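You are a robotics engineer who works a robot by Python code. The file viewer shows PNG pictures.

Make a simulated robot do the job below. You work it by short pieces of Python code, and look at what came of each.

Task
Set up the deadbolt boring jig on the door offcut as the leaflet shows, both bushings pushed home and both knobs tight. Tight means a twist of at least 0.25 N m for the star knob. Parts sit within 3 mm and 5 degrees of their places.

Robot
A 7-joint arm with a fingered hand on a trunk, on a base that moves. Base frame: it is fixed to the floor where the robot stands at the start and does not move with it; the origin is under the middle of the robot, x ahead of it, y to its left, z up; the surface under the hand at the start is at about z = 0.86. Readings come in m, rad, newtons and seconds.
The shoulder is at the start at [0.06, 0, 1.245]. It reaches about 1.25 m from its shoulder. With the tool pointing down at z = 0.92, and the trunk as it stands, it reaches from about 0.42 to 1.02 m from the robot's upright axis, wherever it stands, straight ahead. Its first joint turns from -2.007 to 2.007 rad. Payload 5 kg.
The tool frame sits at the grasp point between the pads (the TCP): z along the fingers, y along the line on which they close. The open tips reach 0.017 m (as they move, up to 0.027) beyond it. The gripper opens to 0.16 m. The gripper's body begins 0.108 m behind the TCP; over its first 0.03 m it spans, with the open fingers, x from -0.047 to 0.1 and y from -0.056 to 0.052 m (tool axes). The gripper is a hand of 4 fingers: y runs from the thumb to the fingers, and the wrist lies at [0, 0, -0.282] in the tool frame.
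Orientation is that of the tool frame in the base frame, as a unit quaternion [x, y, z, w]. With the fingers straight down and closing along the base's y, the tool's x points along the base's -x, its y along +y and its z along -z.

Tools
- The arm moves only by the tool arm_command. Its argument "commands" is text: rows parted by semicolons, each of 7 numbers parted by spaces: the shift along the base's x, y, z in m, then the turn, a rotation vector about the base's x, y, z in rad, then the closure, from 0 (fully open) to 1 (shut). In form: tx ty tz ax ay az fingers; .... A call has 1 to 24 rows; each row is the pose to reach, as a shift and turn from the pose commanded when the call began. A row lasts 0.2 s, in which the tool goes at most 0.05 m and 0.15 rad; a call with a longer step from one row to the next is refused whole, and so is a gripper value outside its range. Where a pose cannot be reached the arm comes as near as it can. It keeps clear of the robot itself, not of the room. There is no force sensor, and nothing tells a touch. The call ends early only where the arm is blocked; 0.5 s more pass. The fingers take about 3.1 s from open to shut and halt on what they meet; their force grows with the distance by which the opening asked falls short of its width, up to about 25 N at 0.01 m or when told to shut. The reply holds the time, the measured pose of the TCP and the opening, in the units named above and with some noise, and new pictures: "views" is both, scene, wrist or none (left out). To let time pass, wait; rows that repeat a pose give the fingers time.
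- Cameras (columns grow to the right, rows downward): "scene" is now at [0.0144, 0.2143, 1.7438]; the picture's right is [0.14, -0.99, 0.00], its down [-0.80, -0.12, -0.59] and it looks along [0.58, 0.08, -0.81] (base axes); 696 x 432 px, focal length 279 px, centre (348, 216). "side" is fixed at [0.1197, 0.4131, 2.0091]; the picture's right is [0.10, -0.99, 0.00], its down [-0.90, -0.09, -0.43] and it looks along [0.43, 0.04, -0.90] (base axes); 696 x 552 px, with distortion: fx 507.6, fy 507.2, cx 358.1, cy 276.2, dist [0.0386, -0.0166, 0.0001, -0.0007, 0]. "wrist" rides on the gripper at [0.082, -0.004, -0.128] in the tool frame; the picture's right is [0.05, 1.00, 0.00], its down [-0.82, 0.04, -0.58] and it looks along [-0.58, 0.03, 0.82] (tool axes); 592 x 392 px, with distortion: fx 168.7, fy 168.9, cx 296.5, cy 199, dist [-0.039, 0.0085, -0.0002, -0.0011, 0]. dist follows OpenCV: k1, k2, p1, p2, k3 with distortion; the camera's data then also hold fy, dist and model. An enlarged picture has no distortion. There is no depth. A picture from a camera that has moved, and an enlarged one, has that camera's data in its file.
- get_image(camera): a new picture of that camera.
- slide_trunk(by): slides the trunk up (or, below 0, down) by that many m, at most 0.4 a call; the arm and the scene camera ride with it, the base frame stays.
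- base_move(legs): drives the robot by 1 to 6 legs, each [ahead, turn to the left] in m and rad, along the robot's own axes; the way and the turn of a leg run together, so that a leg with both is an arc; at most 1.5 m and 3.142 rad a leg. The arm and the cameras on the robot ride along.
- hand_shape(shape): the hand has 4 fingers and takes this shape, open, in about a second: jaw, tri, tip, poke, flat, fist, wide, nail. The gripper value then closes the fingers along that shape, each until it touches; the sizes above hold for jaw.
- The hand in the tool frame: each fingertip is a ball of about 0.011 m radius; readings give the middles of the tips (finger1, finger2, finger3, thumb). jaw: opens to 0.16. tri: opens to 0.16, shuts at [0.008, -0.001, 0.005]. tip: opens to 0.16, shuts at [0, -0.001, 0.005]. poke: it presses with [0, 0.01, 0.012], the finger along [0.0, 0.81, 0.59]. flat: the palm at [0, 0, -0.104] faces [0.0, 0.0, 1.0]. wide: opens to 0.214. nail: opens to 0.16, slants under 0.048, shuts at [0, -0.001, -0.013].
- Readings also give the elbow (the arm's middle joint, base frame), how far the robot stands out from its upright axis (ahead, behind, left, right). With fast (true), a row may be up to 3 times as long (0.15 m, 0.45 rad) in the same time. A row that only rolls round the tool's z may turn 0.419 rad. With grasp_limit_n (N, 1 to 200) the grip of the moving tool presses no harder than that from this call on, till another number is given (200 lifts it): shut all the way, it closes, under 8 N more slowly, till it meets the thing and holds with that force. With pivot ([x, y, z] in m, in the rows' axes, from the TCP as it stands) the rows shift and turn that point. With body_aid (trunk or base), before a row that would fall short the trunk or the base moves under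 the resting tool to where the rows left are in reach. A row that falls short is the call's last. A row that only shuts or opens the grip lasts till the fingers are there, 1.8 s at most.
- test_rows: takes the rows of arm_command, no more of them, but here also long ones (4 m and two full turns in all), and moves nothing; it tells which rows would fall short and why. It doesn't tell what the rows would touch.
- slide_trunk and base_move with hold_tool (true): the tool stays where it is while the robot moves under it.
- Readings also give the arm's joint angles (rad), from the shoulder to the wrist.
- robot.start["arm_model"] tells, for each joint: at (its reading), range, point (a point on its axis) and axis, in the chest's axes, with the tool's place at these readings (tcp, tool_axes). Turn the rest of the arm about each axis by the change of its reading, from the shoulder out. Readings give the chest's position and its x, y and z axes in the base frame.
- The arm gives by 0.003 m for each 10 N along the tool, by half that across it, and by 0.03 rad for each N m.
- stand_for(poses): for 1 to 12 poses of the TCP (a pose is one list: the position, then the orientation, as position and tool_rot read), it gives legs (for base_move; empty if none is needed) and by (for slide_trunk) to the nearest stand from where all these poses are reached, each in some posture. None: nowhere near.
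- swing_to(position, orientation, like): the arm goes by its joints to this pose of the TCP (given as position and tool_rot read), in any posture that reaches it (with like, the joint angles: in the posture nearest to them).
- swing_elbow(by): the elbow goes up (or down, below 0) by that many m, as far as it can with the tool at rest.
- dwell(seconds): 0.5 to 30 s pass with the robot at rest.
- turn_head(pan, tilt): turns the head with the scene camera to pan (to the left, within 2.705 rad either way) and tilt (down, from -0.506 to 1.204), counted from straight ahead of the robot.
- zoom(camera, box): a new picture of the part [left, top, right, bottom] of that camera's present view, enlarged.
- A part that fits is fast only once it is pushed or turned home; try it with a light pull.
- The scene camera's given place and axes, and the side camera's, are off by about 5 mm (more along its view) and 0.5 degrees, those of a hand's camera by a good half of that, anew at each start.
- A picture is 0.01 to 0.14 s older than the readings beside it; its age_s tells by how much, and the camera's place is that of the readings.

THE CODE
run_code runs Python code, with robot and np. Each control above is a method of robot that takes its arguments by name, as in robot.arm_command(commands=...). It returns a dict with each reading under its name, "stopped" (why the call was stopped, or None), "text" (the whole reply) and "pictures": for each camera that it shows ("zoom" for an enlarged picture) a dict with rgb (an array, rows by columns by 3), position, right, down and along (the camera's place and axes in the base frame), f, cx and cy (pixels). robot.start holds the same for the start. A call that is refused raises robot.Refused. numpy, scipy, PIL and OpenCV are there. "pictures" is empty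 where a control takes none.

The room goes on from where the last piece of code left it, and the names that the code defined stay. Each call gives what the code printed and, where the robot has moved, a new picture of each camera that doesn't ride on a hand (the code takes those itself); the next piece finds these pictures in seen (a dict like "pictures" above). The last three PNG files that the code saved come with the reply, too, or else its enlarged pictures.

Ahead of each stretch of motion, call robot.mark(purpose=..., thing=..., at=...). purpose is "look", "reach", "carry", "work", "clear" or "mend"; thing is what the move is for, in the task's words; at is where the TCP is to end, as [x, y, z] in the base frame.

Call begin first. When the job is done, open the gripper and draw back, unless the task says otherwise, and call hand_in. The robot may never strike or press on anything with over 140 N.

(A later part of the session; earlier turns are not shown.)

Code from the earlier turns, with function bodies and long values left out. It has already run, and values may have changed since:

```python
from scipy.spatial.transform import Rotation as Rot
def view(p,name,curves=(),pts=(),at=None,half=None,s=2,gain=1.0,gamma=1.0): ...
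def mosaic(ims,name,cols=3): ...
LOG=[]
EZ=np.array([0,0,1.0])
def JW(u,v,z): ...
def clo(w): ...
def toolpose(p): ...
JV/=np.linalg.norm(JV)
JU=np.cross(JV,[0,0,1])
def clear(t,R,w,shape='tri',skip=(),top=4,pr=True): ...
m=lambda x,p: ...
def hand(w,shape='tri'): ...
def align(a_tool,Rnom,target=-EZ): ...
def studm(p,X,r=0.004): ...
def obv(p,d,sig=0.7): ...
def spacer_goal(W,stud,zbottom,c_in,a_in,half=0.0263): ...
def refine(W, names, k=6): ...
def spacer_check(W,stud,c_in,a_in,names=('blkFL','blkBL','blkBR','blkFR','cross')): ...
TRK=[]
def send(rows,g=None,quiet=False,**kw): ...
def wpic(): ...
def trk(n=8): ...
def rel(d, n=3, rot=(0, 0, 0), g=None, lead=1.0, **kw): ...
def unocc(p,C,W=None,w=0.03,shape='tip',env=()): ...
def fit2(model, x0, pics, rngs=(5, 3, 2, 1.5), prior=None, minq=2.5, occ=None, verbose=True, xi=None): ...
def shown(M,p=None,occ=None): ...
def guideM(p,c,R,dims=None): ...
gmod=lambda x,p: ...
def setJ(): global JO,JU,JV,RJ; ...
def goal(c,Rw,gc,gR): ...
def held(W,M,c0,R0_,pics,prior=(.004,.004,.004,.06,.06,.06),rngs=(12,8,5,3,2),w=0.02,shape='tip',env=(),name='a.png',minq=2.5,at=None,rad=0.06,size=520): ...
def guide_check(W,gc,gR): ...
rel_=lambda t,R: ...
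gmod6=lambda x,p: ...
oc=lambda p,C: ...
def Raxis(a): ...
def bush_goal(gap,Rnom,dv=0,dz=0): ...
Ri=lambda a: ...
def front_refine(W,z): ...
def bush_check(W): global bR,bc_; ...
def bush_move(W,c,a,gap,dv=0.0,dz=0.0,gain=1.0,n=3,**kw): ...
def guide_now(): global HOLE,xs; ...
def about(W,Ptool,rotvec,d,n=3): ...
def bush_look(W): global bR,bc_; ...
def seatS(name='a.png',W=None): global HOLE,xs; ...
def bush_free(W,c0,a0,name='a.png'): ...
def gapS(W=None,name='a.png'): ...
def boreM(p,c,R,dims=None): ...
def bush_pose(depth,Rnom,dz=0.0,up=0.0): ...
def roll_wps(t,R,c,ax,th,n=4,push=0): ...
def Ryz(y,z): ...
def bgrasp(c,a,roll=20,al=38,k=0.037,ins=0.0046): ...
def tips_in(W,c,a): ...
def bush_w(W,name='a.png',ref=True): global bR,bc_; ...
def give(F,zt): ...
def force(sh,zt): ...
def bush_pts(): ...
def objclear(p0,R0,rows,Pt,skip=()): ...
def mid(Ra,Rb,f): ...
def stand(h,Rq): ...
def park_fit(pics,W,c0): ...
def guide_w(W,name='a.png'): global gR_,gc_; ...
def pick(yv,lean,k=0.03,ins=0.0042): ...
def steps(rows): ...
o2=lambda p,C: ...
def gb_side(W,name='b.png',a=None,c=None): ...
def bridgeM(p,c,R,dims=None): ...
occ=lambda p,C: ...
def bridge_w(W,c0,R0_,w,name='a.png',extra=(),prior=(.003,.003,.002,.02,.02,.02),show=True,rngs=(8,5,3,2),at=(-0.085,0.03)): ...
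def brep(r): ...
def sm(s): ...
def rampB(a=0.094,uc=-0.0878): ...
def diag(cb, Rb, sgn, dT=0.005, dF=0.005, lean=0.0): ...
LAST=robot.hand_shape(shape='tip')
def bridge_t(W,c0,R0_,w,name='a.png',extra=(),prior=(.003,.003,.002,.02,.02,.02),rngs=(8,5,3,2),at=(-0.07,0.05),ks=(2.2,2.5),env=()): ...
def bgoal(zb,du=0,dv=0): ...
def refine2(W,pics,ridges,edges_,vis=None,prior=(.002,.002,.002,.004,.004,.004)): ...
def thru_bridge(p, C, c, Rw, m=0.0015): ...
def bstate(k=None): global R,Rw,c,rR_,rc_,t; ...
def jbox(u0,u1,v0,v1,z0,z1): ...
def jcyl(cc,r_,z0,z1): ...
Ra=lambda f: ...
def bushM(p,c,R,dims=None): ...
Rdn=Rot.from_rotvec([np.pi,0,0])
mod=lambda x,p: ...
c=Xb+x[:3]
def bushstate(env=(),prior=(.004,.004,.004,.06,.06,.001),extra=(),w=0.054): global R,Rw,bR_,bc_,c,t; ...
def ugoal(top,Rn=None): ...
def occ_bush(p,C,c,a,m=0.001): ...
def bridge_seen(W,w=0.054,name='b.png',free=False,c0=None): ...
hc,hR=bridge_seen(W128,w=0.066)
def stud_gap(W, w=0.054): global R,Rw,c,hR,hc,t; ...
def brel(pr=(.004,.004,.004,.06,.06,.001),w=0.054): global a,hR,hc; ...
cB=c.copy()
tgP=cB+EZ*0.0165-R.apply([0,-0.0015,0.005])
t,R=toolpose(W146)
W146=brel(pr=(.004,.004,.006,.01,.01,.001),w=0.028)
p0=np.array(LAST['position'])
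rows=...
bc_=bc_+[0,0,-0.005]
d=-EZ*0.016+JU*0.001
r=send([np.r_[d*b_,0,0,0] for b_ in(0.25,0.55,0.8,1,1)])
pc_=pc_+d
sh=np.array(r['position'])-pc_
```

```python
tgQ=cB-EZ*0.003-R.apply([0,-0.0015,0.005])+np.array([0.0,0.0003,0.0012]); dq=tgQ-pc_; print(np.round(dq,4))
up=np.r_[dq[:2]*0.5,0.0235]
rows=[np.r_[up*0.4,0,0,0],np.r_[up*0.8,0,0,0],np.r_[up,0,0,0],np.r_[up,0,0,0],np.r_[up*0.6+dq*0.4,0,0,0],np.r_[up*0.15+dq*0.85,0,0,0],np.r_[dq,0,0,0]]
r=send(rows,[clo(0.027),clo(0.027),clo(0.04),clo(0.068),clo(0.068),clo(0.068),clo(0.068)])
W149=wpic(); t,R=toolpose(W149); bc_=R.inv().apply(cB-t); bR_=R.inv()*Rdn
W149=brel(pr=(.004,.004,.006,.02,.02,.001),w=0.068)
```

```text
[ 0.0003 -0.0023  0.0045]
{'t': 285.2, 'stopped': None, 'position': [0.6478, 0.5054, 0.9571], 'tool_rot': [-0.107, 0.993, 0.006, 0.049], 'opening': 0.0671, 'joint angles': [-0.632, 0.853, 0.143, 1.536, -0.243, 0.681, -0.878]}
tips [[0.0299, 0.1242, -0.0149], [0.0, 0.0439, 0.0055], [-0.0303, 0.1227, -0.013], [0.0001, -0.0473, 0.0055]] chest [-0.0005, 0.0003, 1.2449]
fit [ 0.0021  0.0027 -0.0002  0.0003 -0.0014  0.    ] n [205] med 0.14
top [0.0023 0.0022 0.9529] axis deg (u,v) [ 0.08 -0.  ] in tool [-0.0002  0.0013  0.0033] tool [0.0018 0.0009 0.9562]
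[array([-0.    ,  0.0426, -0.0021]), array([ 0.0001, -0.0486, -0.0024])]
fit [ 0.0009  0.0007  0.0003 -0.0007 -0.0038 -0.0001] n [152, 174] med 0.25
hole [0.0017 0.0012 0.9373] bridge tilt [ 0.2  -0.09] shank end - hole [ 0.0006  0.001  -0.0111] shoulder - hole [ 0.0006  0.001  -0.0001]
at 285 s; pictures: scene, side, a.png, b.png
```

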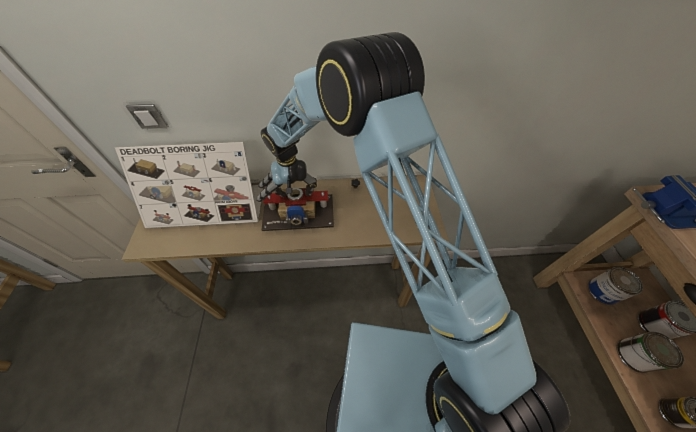

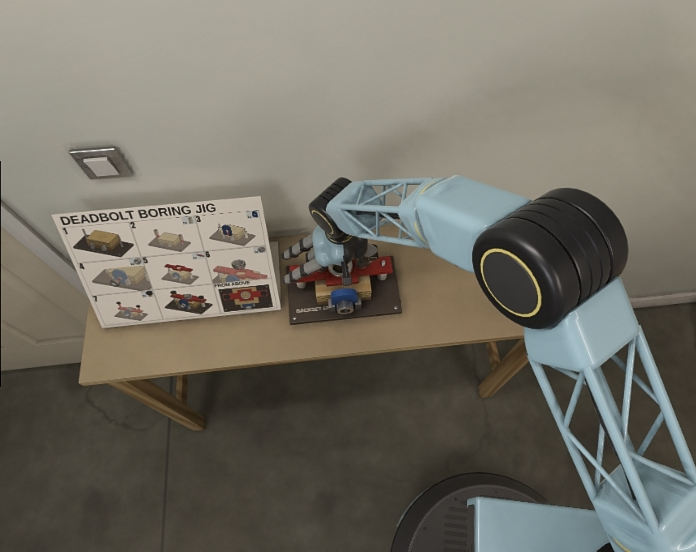

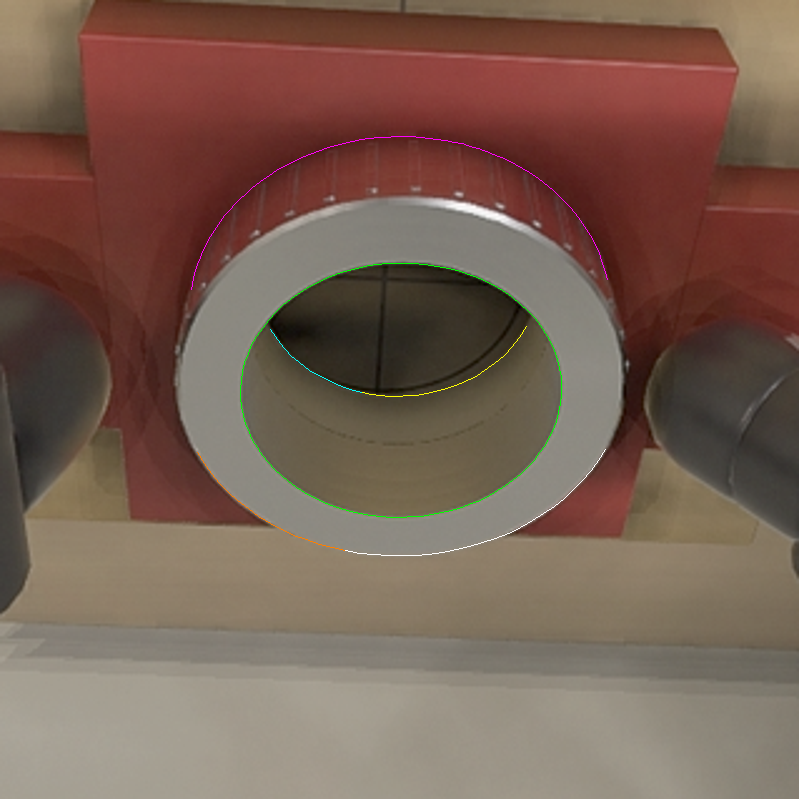

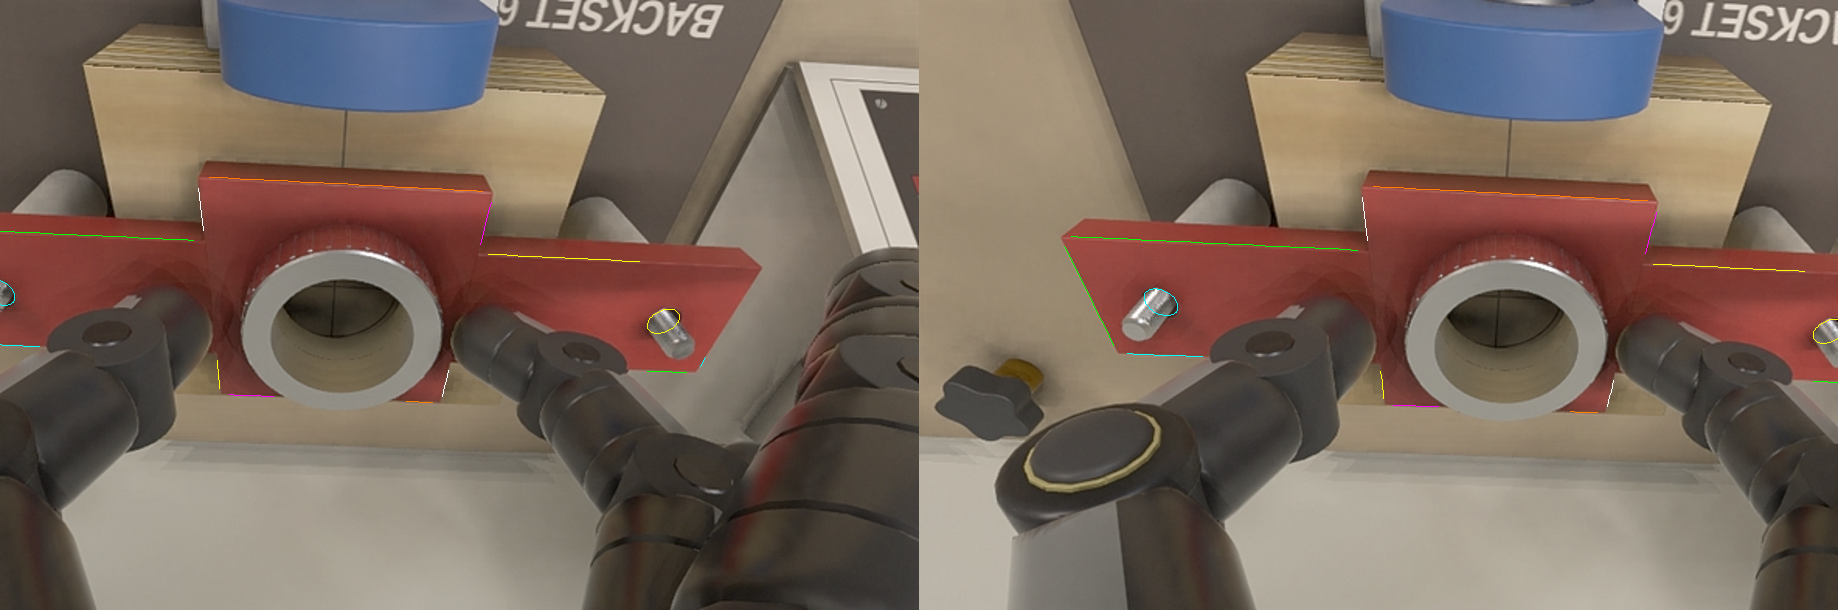

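```python
d=-JV*0.0066
r=send([np.r_[d*a_,0,0,0] for a_ in(0.45,0.8,1)])
W150=brel(pr=(.006,.006,.004,.02,.02,.001),w=0.068)
```

```text
{'t': 286.2, 'stopped': None, 'position': [0.6471, 0.501, 0.9564], 'tool_rot': [-0.107, 0.993, 0.01, 0.049], 'opening': 0.0695, 'joint angles': [-0.621, 0.848, 0.147, 1.552, -0.243, 0.67, -0.887]}
tips [[0.0299, 0.1242, -0.0149], [-0.0002, 0.0462, 0.0064], [-0.0303, 0.1227, -0.013], [-0.0008, -0.0454, 0.0036]] chest [-0.0005, 0.0004, 1.2448]
fit [-0.     -0.0007 -0.0006  0.1427  0.003   0.    ] n [69] med 0.37
top [ 0.     -0.0047  0.9514] axis deg (u,v) [1.56 8.26] in tool [0.0001 0.0006 0.0039] tool [-0.0003 -0.0053  0.9553]
[array([ 0.0005,  0.0456, -0.0021]), array([ 0.0009, -0.046 , -0.    ])]
fit [-0.0002  0.0006 -0.0002 -0.0009 -0.0024 -0.0002] n [144, 174] med 0.25
hole [0.0007 0.0013 0.9368] bridge tilt [ 0.13 -0.08] shank end - hole [ 0.0001 -0.0022 -0.0118] shoulder - hole [-0.0002 -0.0038 -0.001 ]
at 286 s; pictures: scene, side, a.png, b.png
```

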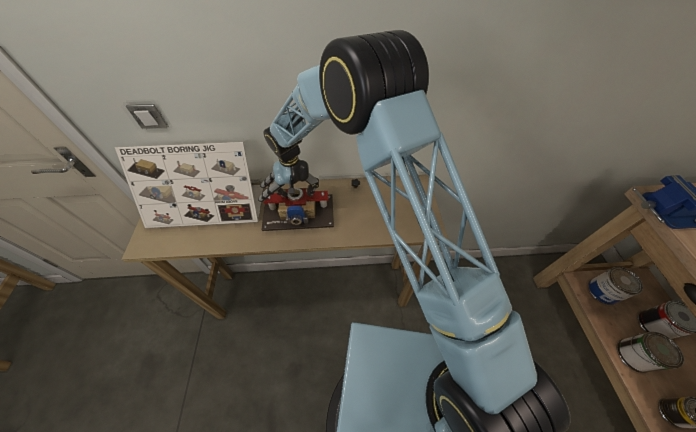

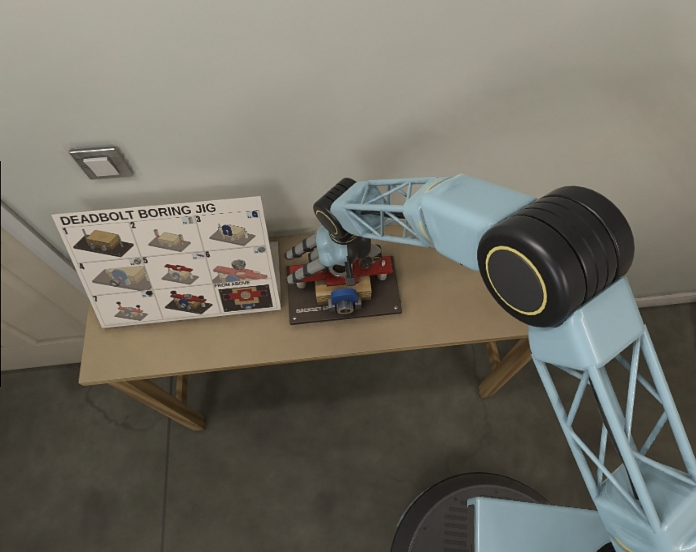

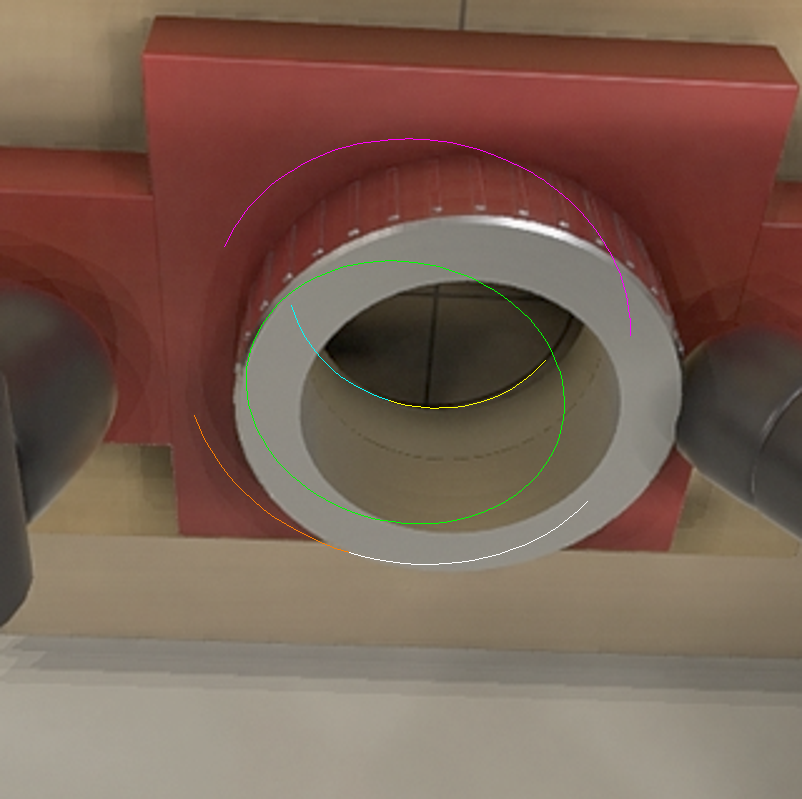

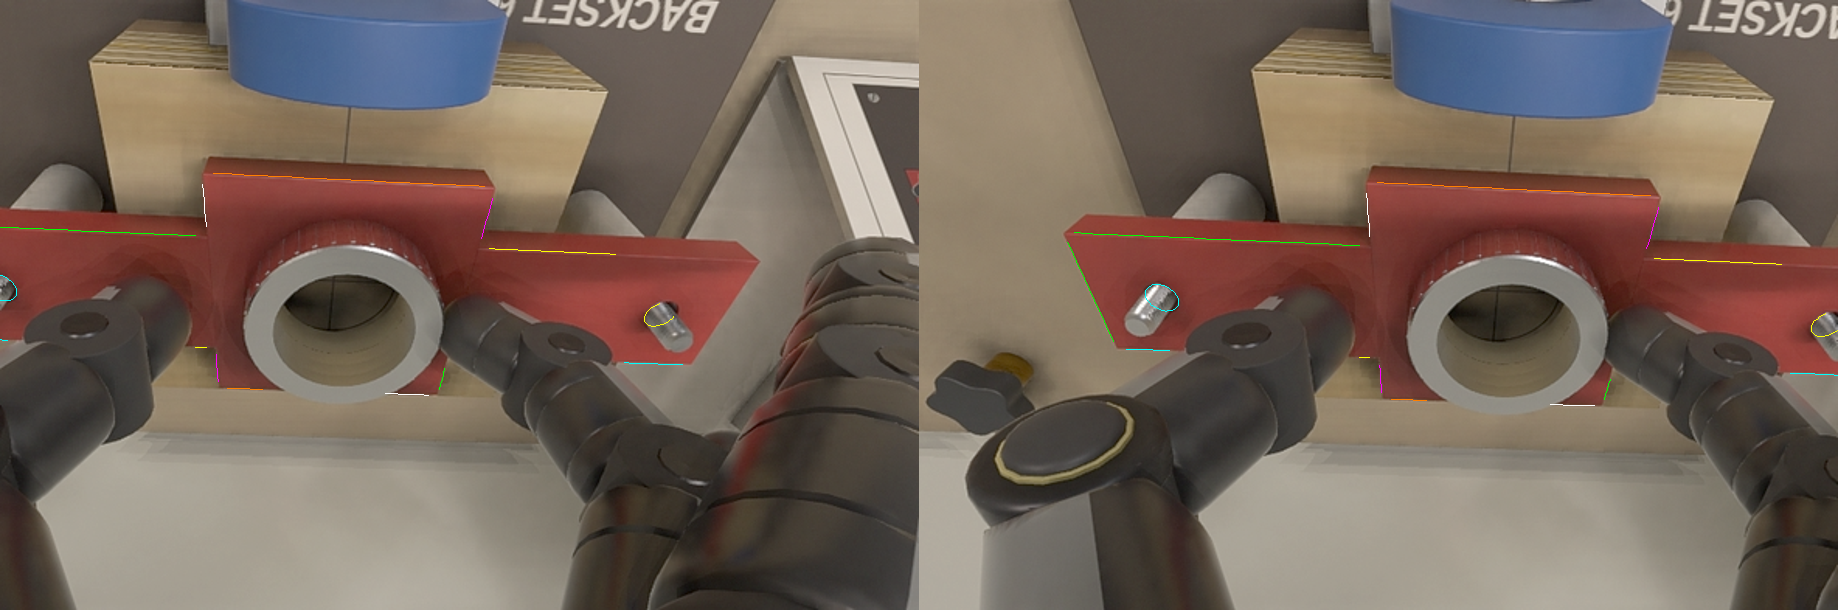

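```python
def bnow(w,cg=None):
    global t,R,bc_,bR_
    W=wpic(); t,R=toolpose(W); bc_=R.inv().apply((JW(0.0005,0.001,0.9527) if cg is None else cg)-t); bR_=R.inv()*Rdn
    return brel(pr=(.004,.004,.004,.02,.02,.001),w=w)
W150=bnow(0.068)
```

```text
fit [ 0.0004  0.0015 -0.0003 -0.0013  0.0006  0.    ] n [206] med 0.14
top [0.0012 0.0024 0.9524] axis deg (u,v) [-0.05 -0.06] in tool [-0.0012  0.0077  0.003 ] tool [-0.0003 -0.0053  0.9553]
[array([-0.0007,  0.0385, -0.0031]), array([-0.0003, -0.0531, -0.001 ])]
fit [-0.0002  0.0006 -0.0002 -0.001  -0.0022 -0.0004] n [142, 170] med 0.22
hole [0.0007 0.0013 0.9368] bridge tilt [ 0.11 -0.09] shank end - hole [ 0.0006  0.001  -0.0111] shoulder - hole [ 0.0006  0.001  -0.0001]
at 286 s; pictures: a.png, b.png
```

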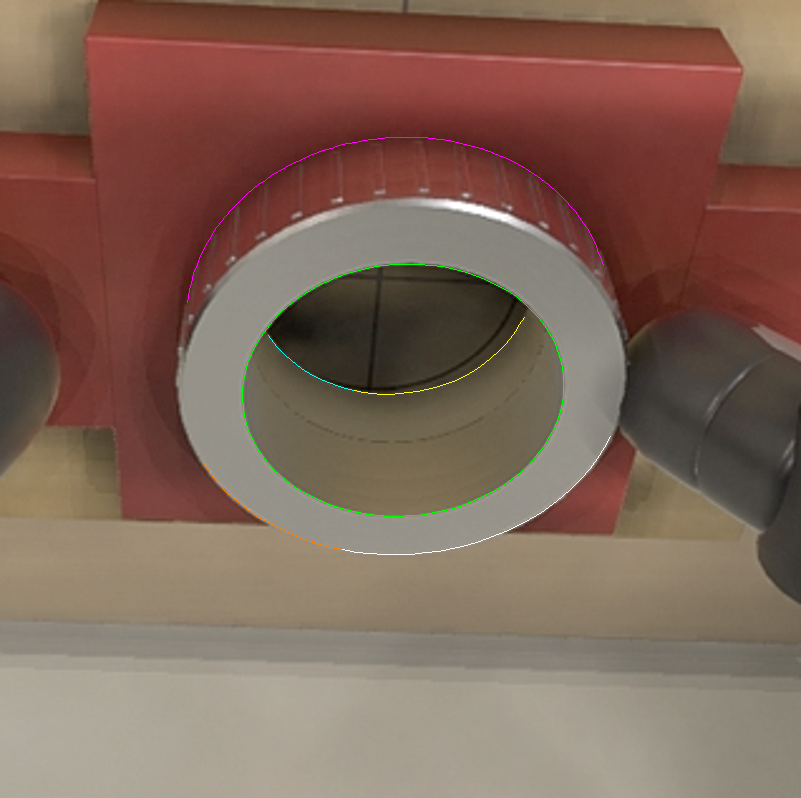

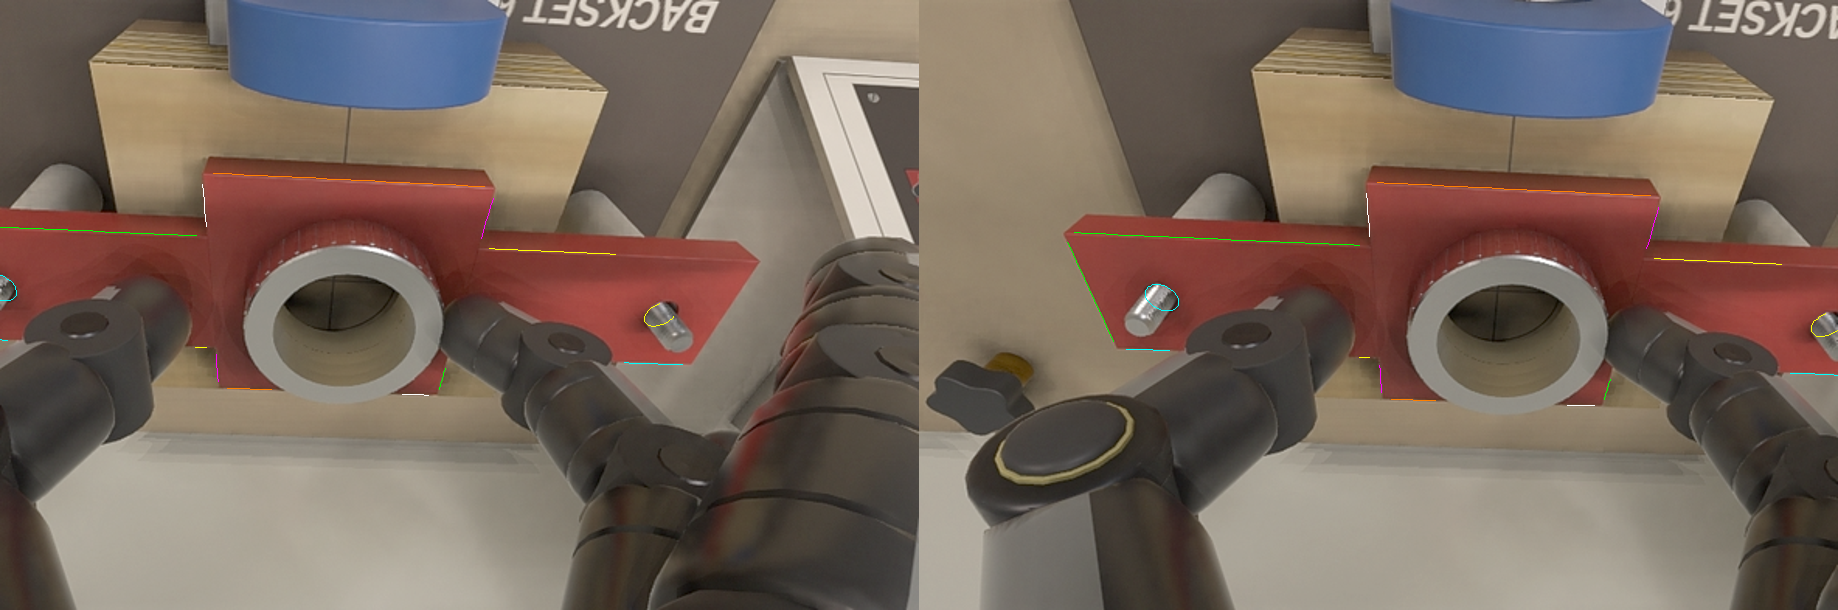

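```python
d=-JV*0.003
r=send([np.r_[d*a_,0,0,0] for a_ in(0.5,1)])
W151=bnow(0.068)
```

```text
{'t': 287.2, 'stopped': None, 'position': [0.648, 0.498, 0.9555], 'tool_rot': [-0.107, 0.993, 0.008, 0.049], 'opening': 0.0677, 'joint angles': [-0.62, 0.848, 0.147, 1.552, -0.244, 0.672, -0.888]}
tips [[0.0299, 0.1242, -0.0149], [0.0, 0.0442, 0.0047], [-0.0303, 0.1227, -0.013], [-0.0008, -0.0454, 0.0036]] chest [-0.0006, 0.0005, 1.2448]
fit [ 0.0016 -0.0006  0.0001 -0.0021  0.0053  0.    ] n [207] med 0.21
top [0.0019 0.     0.9528] axis deg (u,v) [-0.32 -0.06] in tool [-0.0007  0.0077  0.0029] tool [ 0.001  -0.0077  0.9556]
[array([-0.0005,  0.0365, -0.0016]), array([ 0.0003, -0.0531, -0.0009])]
fit [ 0.0007  0.0004 -0.     -0.     -0.0035 -0.0011] n [131, 170] med 0.23
hole [0.0015 0.001  0.937 ] bridge tilt [ 0.19 -0.04] shank end - hole [ 0.0003 -0.001  -0.0109] shoulder - hole [ 0.0004 -0.001   0.0001]
at 287 s; pictures: scene, side, a.png, b.png
```

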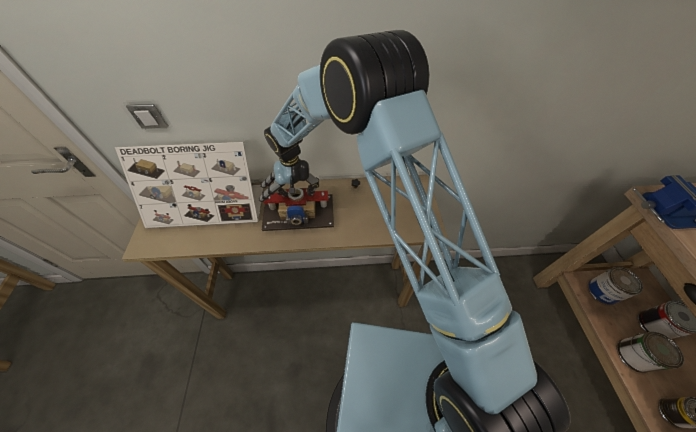

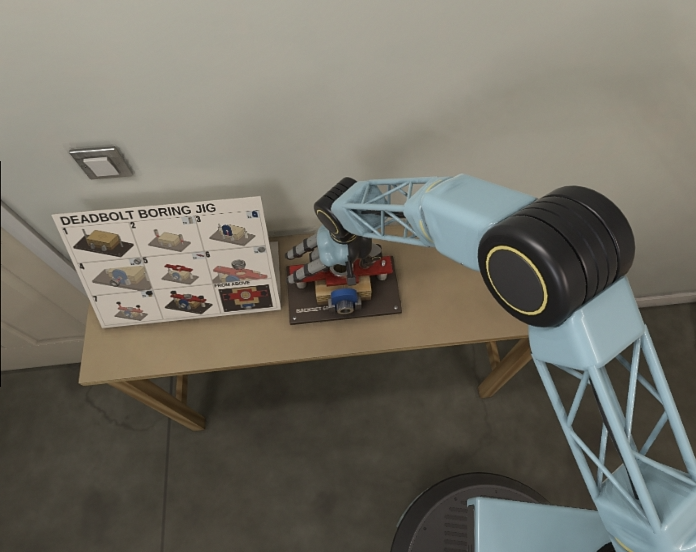

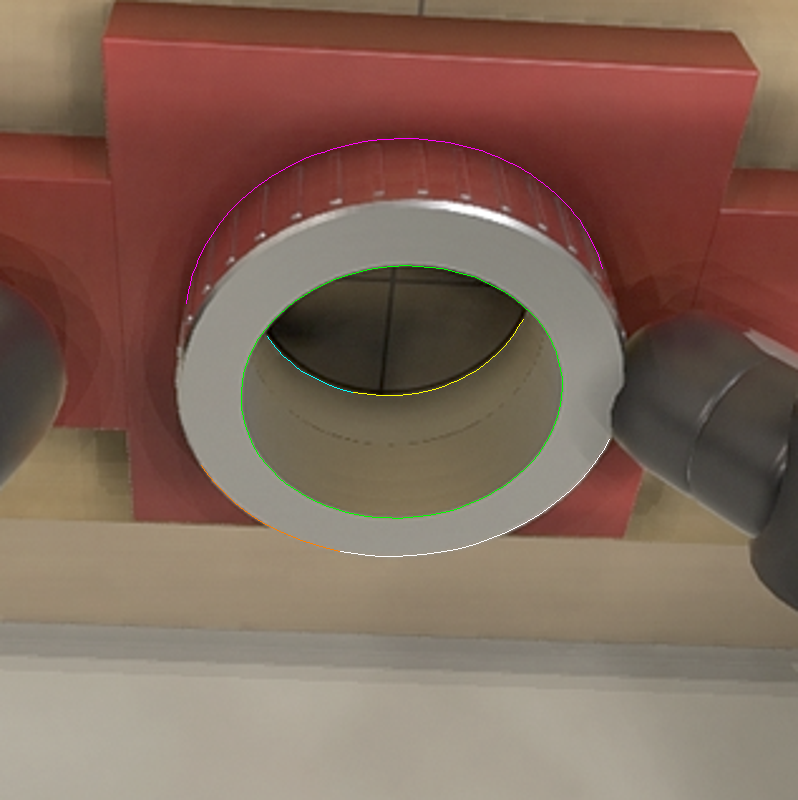

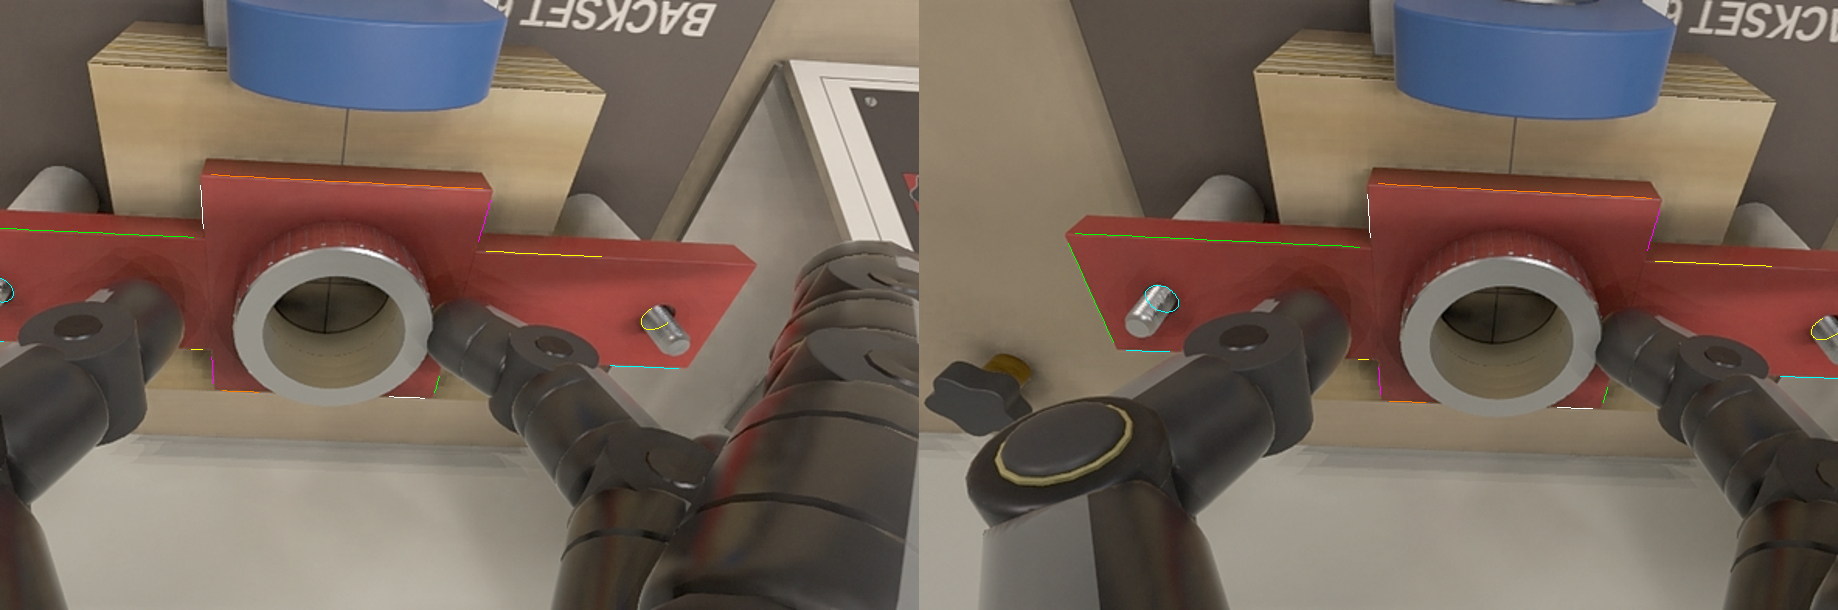

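```python
cB=c.copy(); Rvv=Ryz(R.apply([0,1,0])*[1,1,0],-EZ)
tgP=np.r_[hc[:2],cB[2]+0.0215]
for ang in range(-220,125,20):
    Rr=Rot.from_rotvec(EZ*np.radians(ang))*Rvv
    print(ang,clear(tgP-EZ*0.005,Rr,0.026,'tip',skip=('bushL','bridgeA','bridgeB'),pr=False)[:2])
print(LAST["joints allow a turn about the tool's z of"],LAST['joint angles'])
```

```text
-220 [(9.3, 'guide', 'f3'), (22.6, 'studR', 'f1')]
-200 [(0.9, 'studR', 'f1'), (26.5, 'block', 'f2')]
-180 [(17.5, 'studR', 'f3'), (20.6, 'studR', 'f1')]
-160 [(1.2, 'studR', 'f3'), (26.5, 'block', 'f2')]
-140 [(25.8, 'studR', 'f3'), (26.5, 'block', 'f2')]
-120 [(19.8, 'wall', 'f1'), (26.5, 'block', 'f2')]
-100 [(15.0, 'wall', 'f1'), (23.8, 'guide', 'th')]
-80 [(14.9, 'wall', 'f3'), (23.8, 'guide', 'th')]
-60 [(20.0, 'wall', 'f3'), (26.5, 'block', 'f2')]
-40 [(24.7, 'studL', 'f1'), (26.5, 'block', 'f2')]
-20 [(0.8, 'studL', 'f1'), (15.5, 'leaflet', 'f1')]
0 [(17.4, 'studL', 'f1'), (19.6, 'studL', 'f3')]
20 [(0.7, 'studL', 'f3'), (21.2, 'leaflet', 'f3')]
40 [(10.9, 'guide', 'f1'), (22.5, 'studL', 'f3')]
60 [(5.6, 'guide', 'f1'), (19.7, 'guide', 'f2')]
80 [(6.4, 'guide', 'f1'), (7.2, 'guide', 'f3')]
100 [(5.7, 'guide', 'f1'), (6.5, 'guide', 'f3')]
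120 [(5.5, 'guide', 'f3'), (19.8, 'guide', 'f2')]
[4.712, -2.618] [-0.62, 0.848, 0.147, 1.552, -0.244, 0.672, -0.888]
at 287 s; pictures: none, as the robot has not moved
```

```python
robot.mark(purpose='work',thing='large bushing',at=[float(x) for x in tgP-EZ*0.004])
d=tgP-t; rv=(Rvv*R.inv()).as_rotvec(); print(np.round(d,4),np.round(np.degrees(rv),2))
rows=[np.r_[d[0]*a_,d[1]*a_,d[2]*b_,rv*c_] for a_,b_,c_ in((0.5,0.25,0.1),(0.9,0.8,0.5),(1,1.08,0.9),(1,1.08,1),(1,1.08,1))]
r=send(rows,[clo(0.068),clo(0.064),clo(0.052),clo(0.04),clo(0.0255)])
W152=bnow(0.026); print(LAST['tool_rot'],np.round(R.apply(EZ),4))
```

```text
[-0.0014  0.0085  0.0187] [-1.48  5.38  0.01]
{'t': 289.5, 'stopped': None, 'position': [0.6485, 0.5051, 0.976], 'tool_rot': [-0.109, 0.994, 0.001, 0.001], 'opening': 0.0238, 'joint angles': [-0.586, 0.869, 0.194, 1.454, -0.201, 0.836, -0.939]}
tips [[0.0294, 0.1224, -0.0127], [0.0001, 0.0205, 0.0065], [-0.0305, 0.1238, -0.0149], [0.0001, -0.0258, 0.0033]] chest [-0.0004, 0.0004, 1.2448]
fit [-0.0001 -0.0017  0.0006  0.0034  0.0029  0.    ] n [178] med 0.11
top [ 0.     -0.0006  0.9533] axis deg (u,v) [-0.12  0.23] in tool [0.0006 0.0003 0.0223] tool [ 0.0006 -0.0009  0.9756]
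[array([0.0004, 0.0202, 0.0158]), array([ 0.0006, -0.0261,  0.019 ])]
fit [-0.0009 -0.0006  0.0006 -0.0005  0.0044 -0.0005] n [176, 180] med 0.16
hole [-0.0003  0.0004  0.9376] bridge tilt [-0.25  0.03] shank end - hole [ 0.0003 -0.0009 -0.011 ] shoulder - hole [ 0.0003 -0.0009  0.    ]
[-0.109, 0.994, 0.001, 0.001] [ 0.0018  0.0006 -1.    ]
at 289 s; pictures: scene, side, a.png, b.png
```

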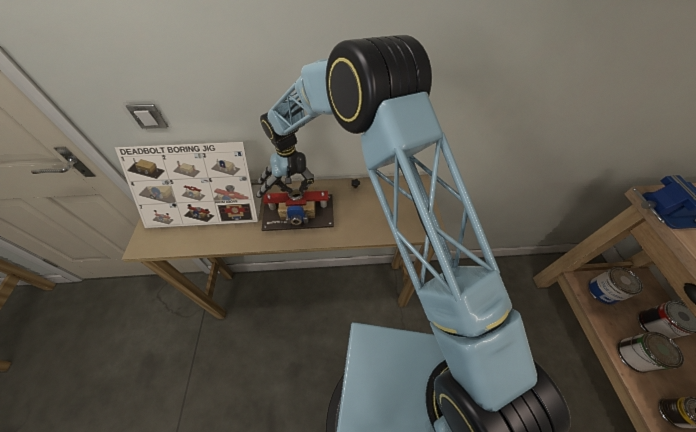

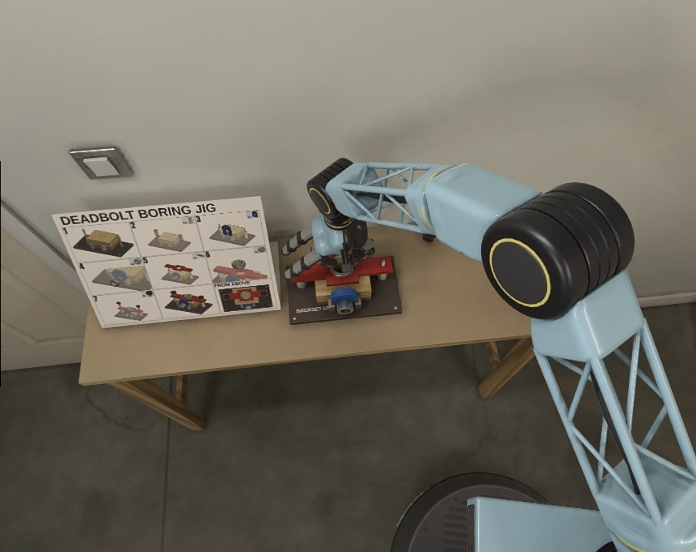

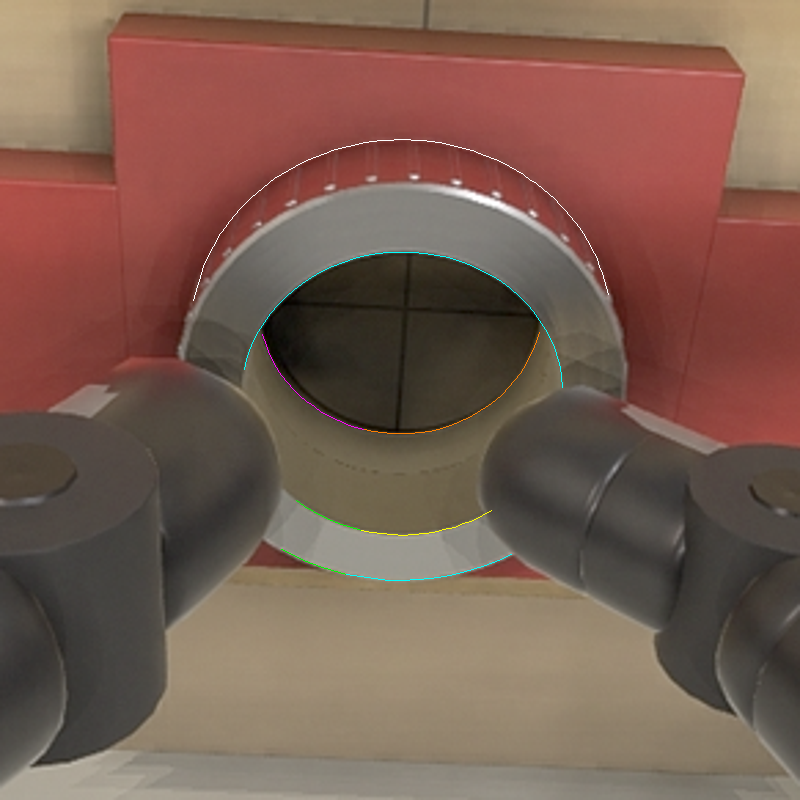

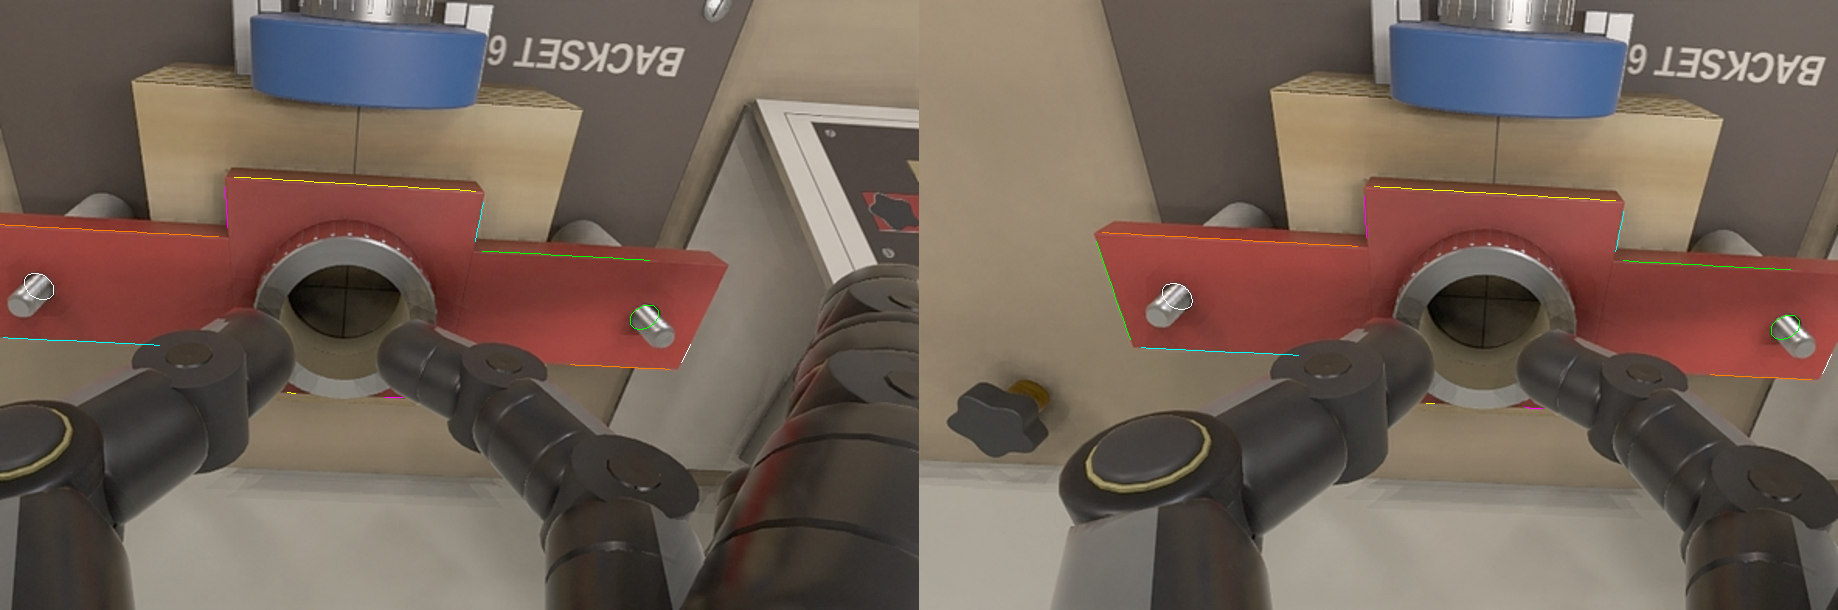

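```python
s=robot.get_image(camera='side'); c_=robot.get_image(camera='scene')
from PIL import Image
Image.fromarray(s['pictures']['side']['rgb']).save('side_now.png')
Image.fromarray(c_['pictures']['scene']['rgb']).save('scene_now.png')
print(s['text'][:1500])
```

```text
taken
at 289 s; pictures: side_now.png, scene_now.png
```

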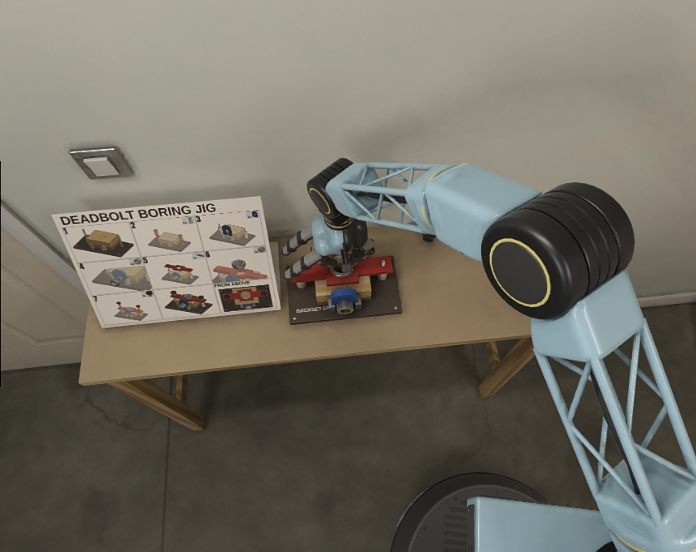

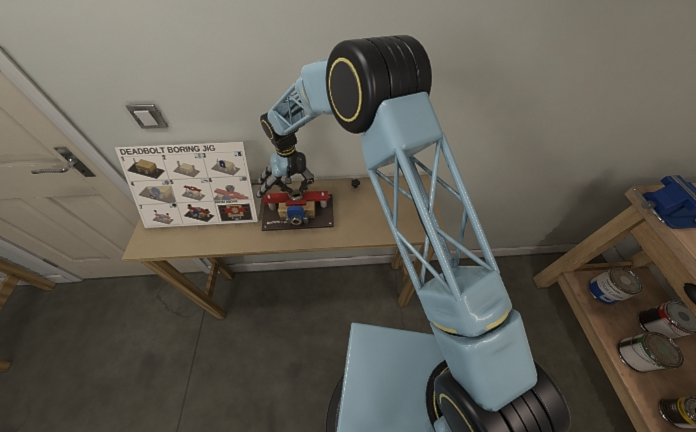

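```python
def zs(cam,box,name=None):
    r=robot.zoom(camera=cam,box=box); p=r['pictures']['zoom']; 
    im=Image.fromarray(p['rgb']); 
    if name: im.save(name)
    return im,p
a,_=zs('side',[170,235,286,327]); b,_=zs('side',[85,255,201,347]); c1,_=zs('side',[285,235,401,327]); d,_=zs('side',[120,195,236,287])
mosaic([a,b,c1,d],'m.png',2)
W=wpic(); view(W,'w.png',s=2)
```

```text
at 289 s; pictures: m.png, w.png
```

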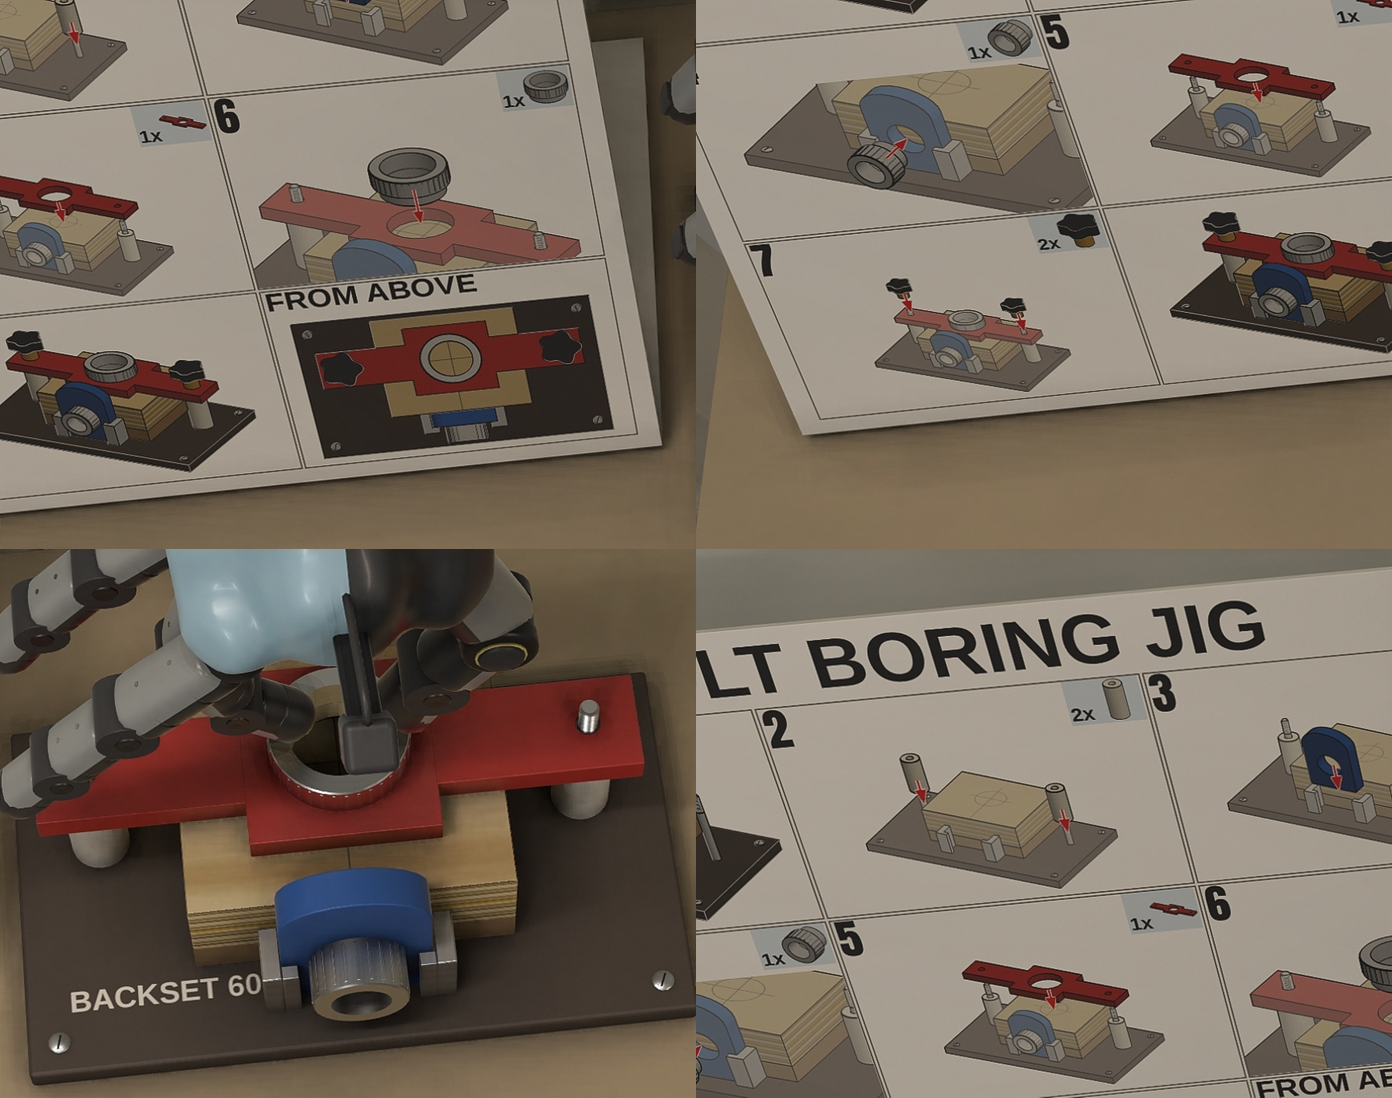

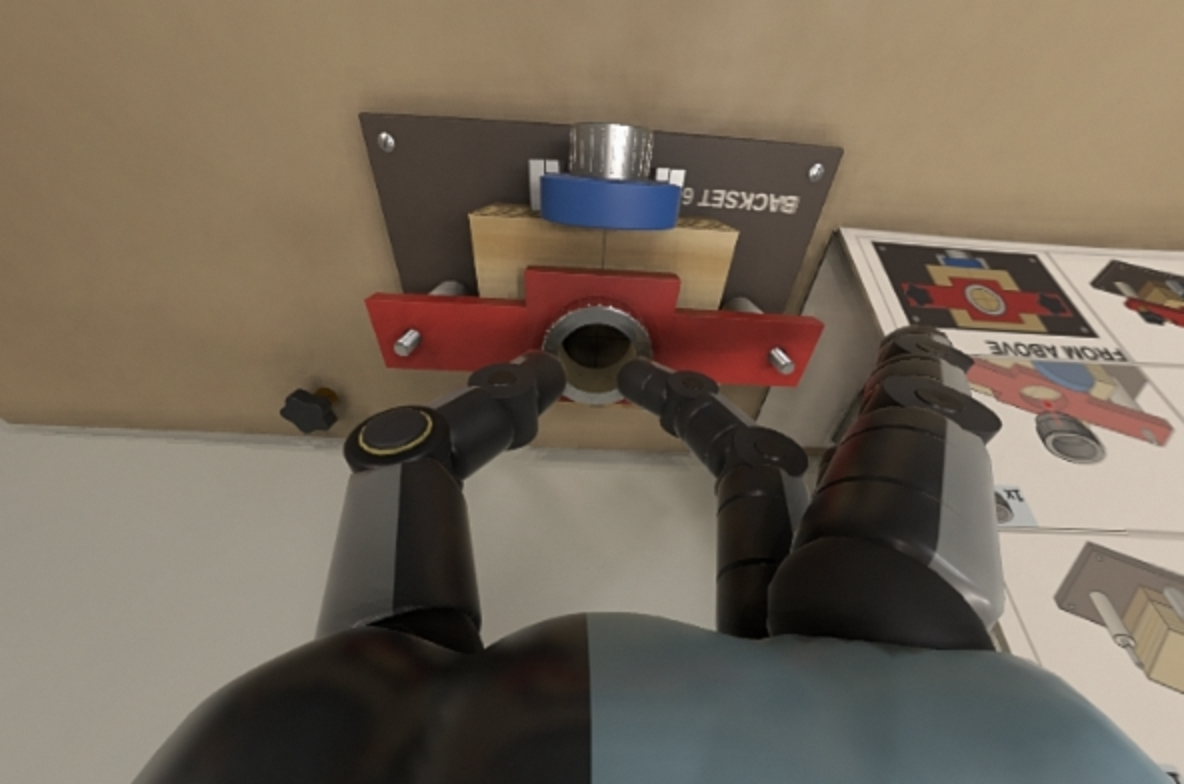

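```python
print(robot.start['pictures'].keys())
ims=[]
p=robot.start['pictures']['side']
Image.fromarray(p['rgb']).crop((270,200,560,350)).resize((1450,750),Image.BICUBIC).save('st.png')
pics_=[k for k,v in globals().items() if isinstance(v,dict) and 'rgb' in v]
print(len(pics_),pics_)
import os,glob
fs=sorted(glob.glob('*.png'),key=os.path.getmtime); print(len(fs),fs)
print(len(LOG),len(TRK))
```

```text
dict_keys(['scene', 'wrist', 'side'])
198 ['p', 'Zb_side', 'Zb_scene', 'Zp1_side', 'Zp2_side', 'Zp_scene', 'W0', 'Zb_w', 'Zp_w', 'S0', 'C0', 'Gs', 'Gc', 'Gw', 'Ls', 'Lc', 'Lw', 'Ws', 'Wc', 'Hc', 'Hs', 'W1', 'W2', 'Zt', 'W3', 'z', 'zc', 'W4', 'z2', 'hs', 'hs2', 'hc2', '_', 'W5', 'z6', 'W6', 'W7', 'W8', 'W9', 'W10', 'zA', 'zB', 'zC', 'zz', 'W11', 'W12', 'W13', 'W14', 'W15', 'W16', 'W17', 'W18', 'W19', 'W20', 'W21', 'zp', 'zp2', 'W22', 'W23', 'W24', 'W25', 'W26', 'W27', 'W28', 'zb', 'W29', 'W30', 'W31', 'W32', 'W33', 'W34', 'W35', 'W36', 'W37', 'W38', 'W39', 'W40', 'W41', 'W42', 'W43', 'W44', 'W45', 'pc', 'W46', 'W47', 'W48', 'W49', 'W50', 'W51', 'W52', 'W53', 'W54', 'W55', 'W56', 'W57', 'W58', 'W59', 'W60', 'W61', 'W62', 'W63', 'W64', 'W65', 'W66', 'W67', 'W68', 'W69', 'W70', 'W71', 'W72', 'W73', 'W74', 'W75', 'W76', 'W77', 'W78', 'W79', 'W80', 'W81', 'W82', 'W83', 'W84', 'W85', 'W86', 'W87', 'W88', 'W89', 'W90', 'W91', 'W92', 'W93', 'W94', 'W95', 'W96', 'W97', 'W98', 'W99', 'W100', 'W101', 'W102', 'W103', 'W104', 'W105', 'ps', 'pw', 'W106', 'W107', 'W108', 'W109', 'W110', 'W111', 'W112', 'W113', 'W114', 'W115', 'W116', 'W117', 'W118', 'W119', 'zl', 'W120', 'zw', 'W121', 'zS', 'W122', 'W123', 'W124', 'W125', 'W126', 'W127', 'W128', 'W129', 'W130', 'W131', 'W132', 'W133', 'W134', 'W135', 'W136', 'W137', 'W138', 'W139', 'W140', 'p0_', 'zl2', 'W141', 'W142', 'W143', 'W144',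 'W145', 'W146', 'W147', 'W148', 'W149', 'W150', 'W151', 'W152', 'W']
9 ['g.png', 'c.png', 'a.png', 'b.png', 'side_now.png', 'scene_now.png', 'm.png', 'w.png', 'st.png']
156 148
at 289 s; pictures: st.png
```

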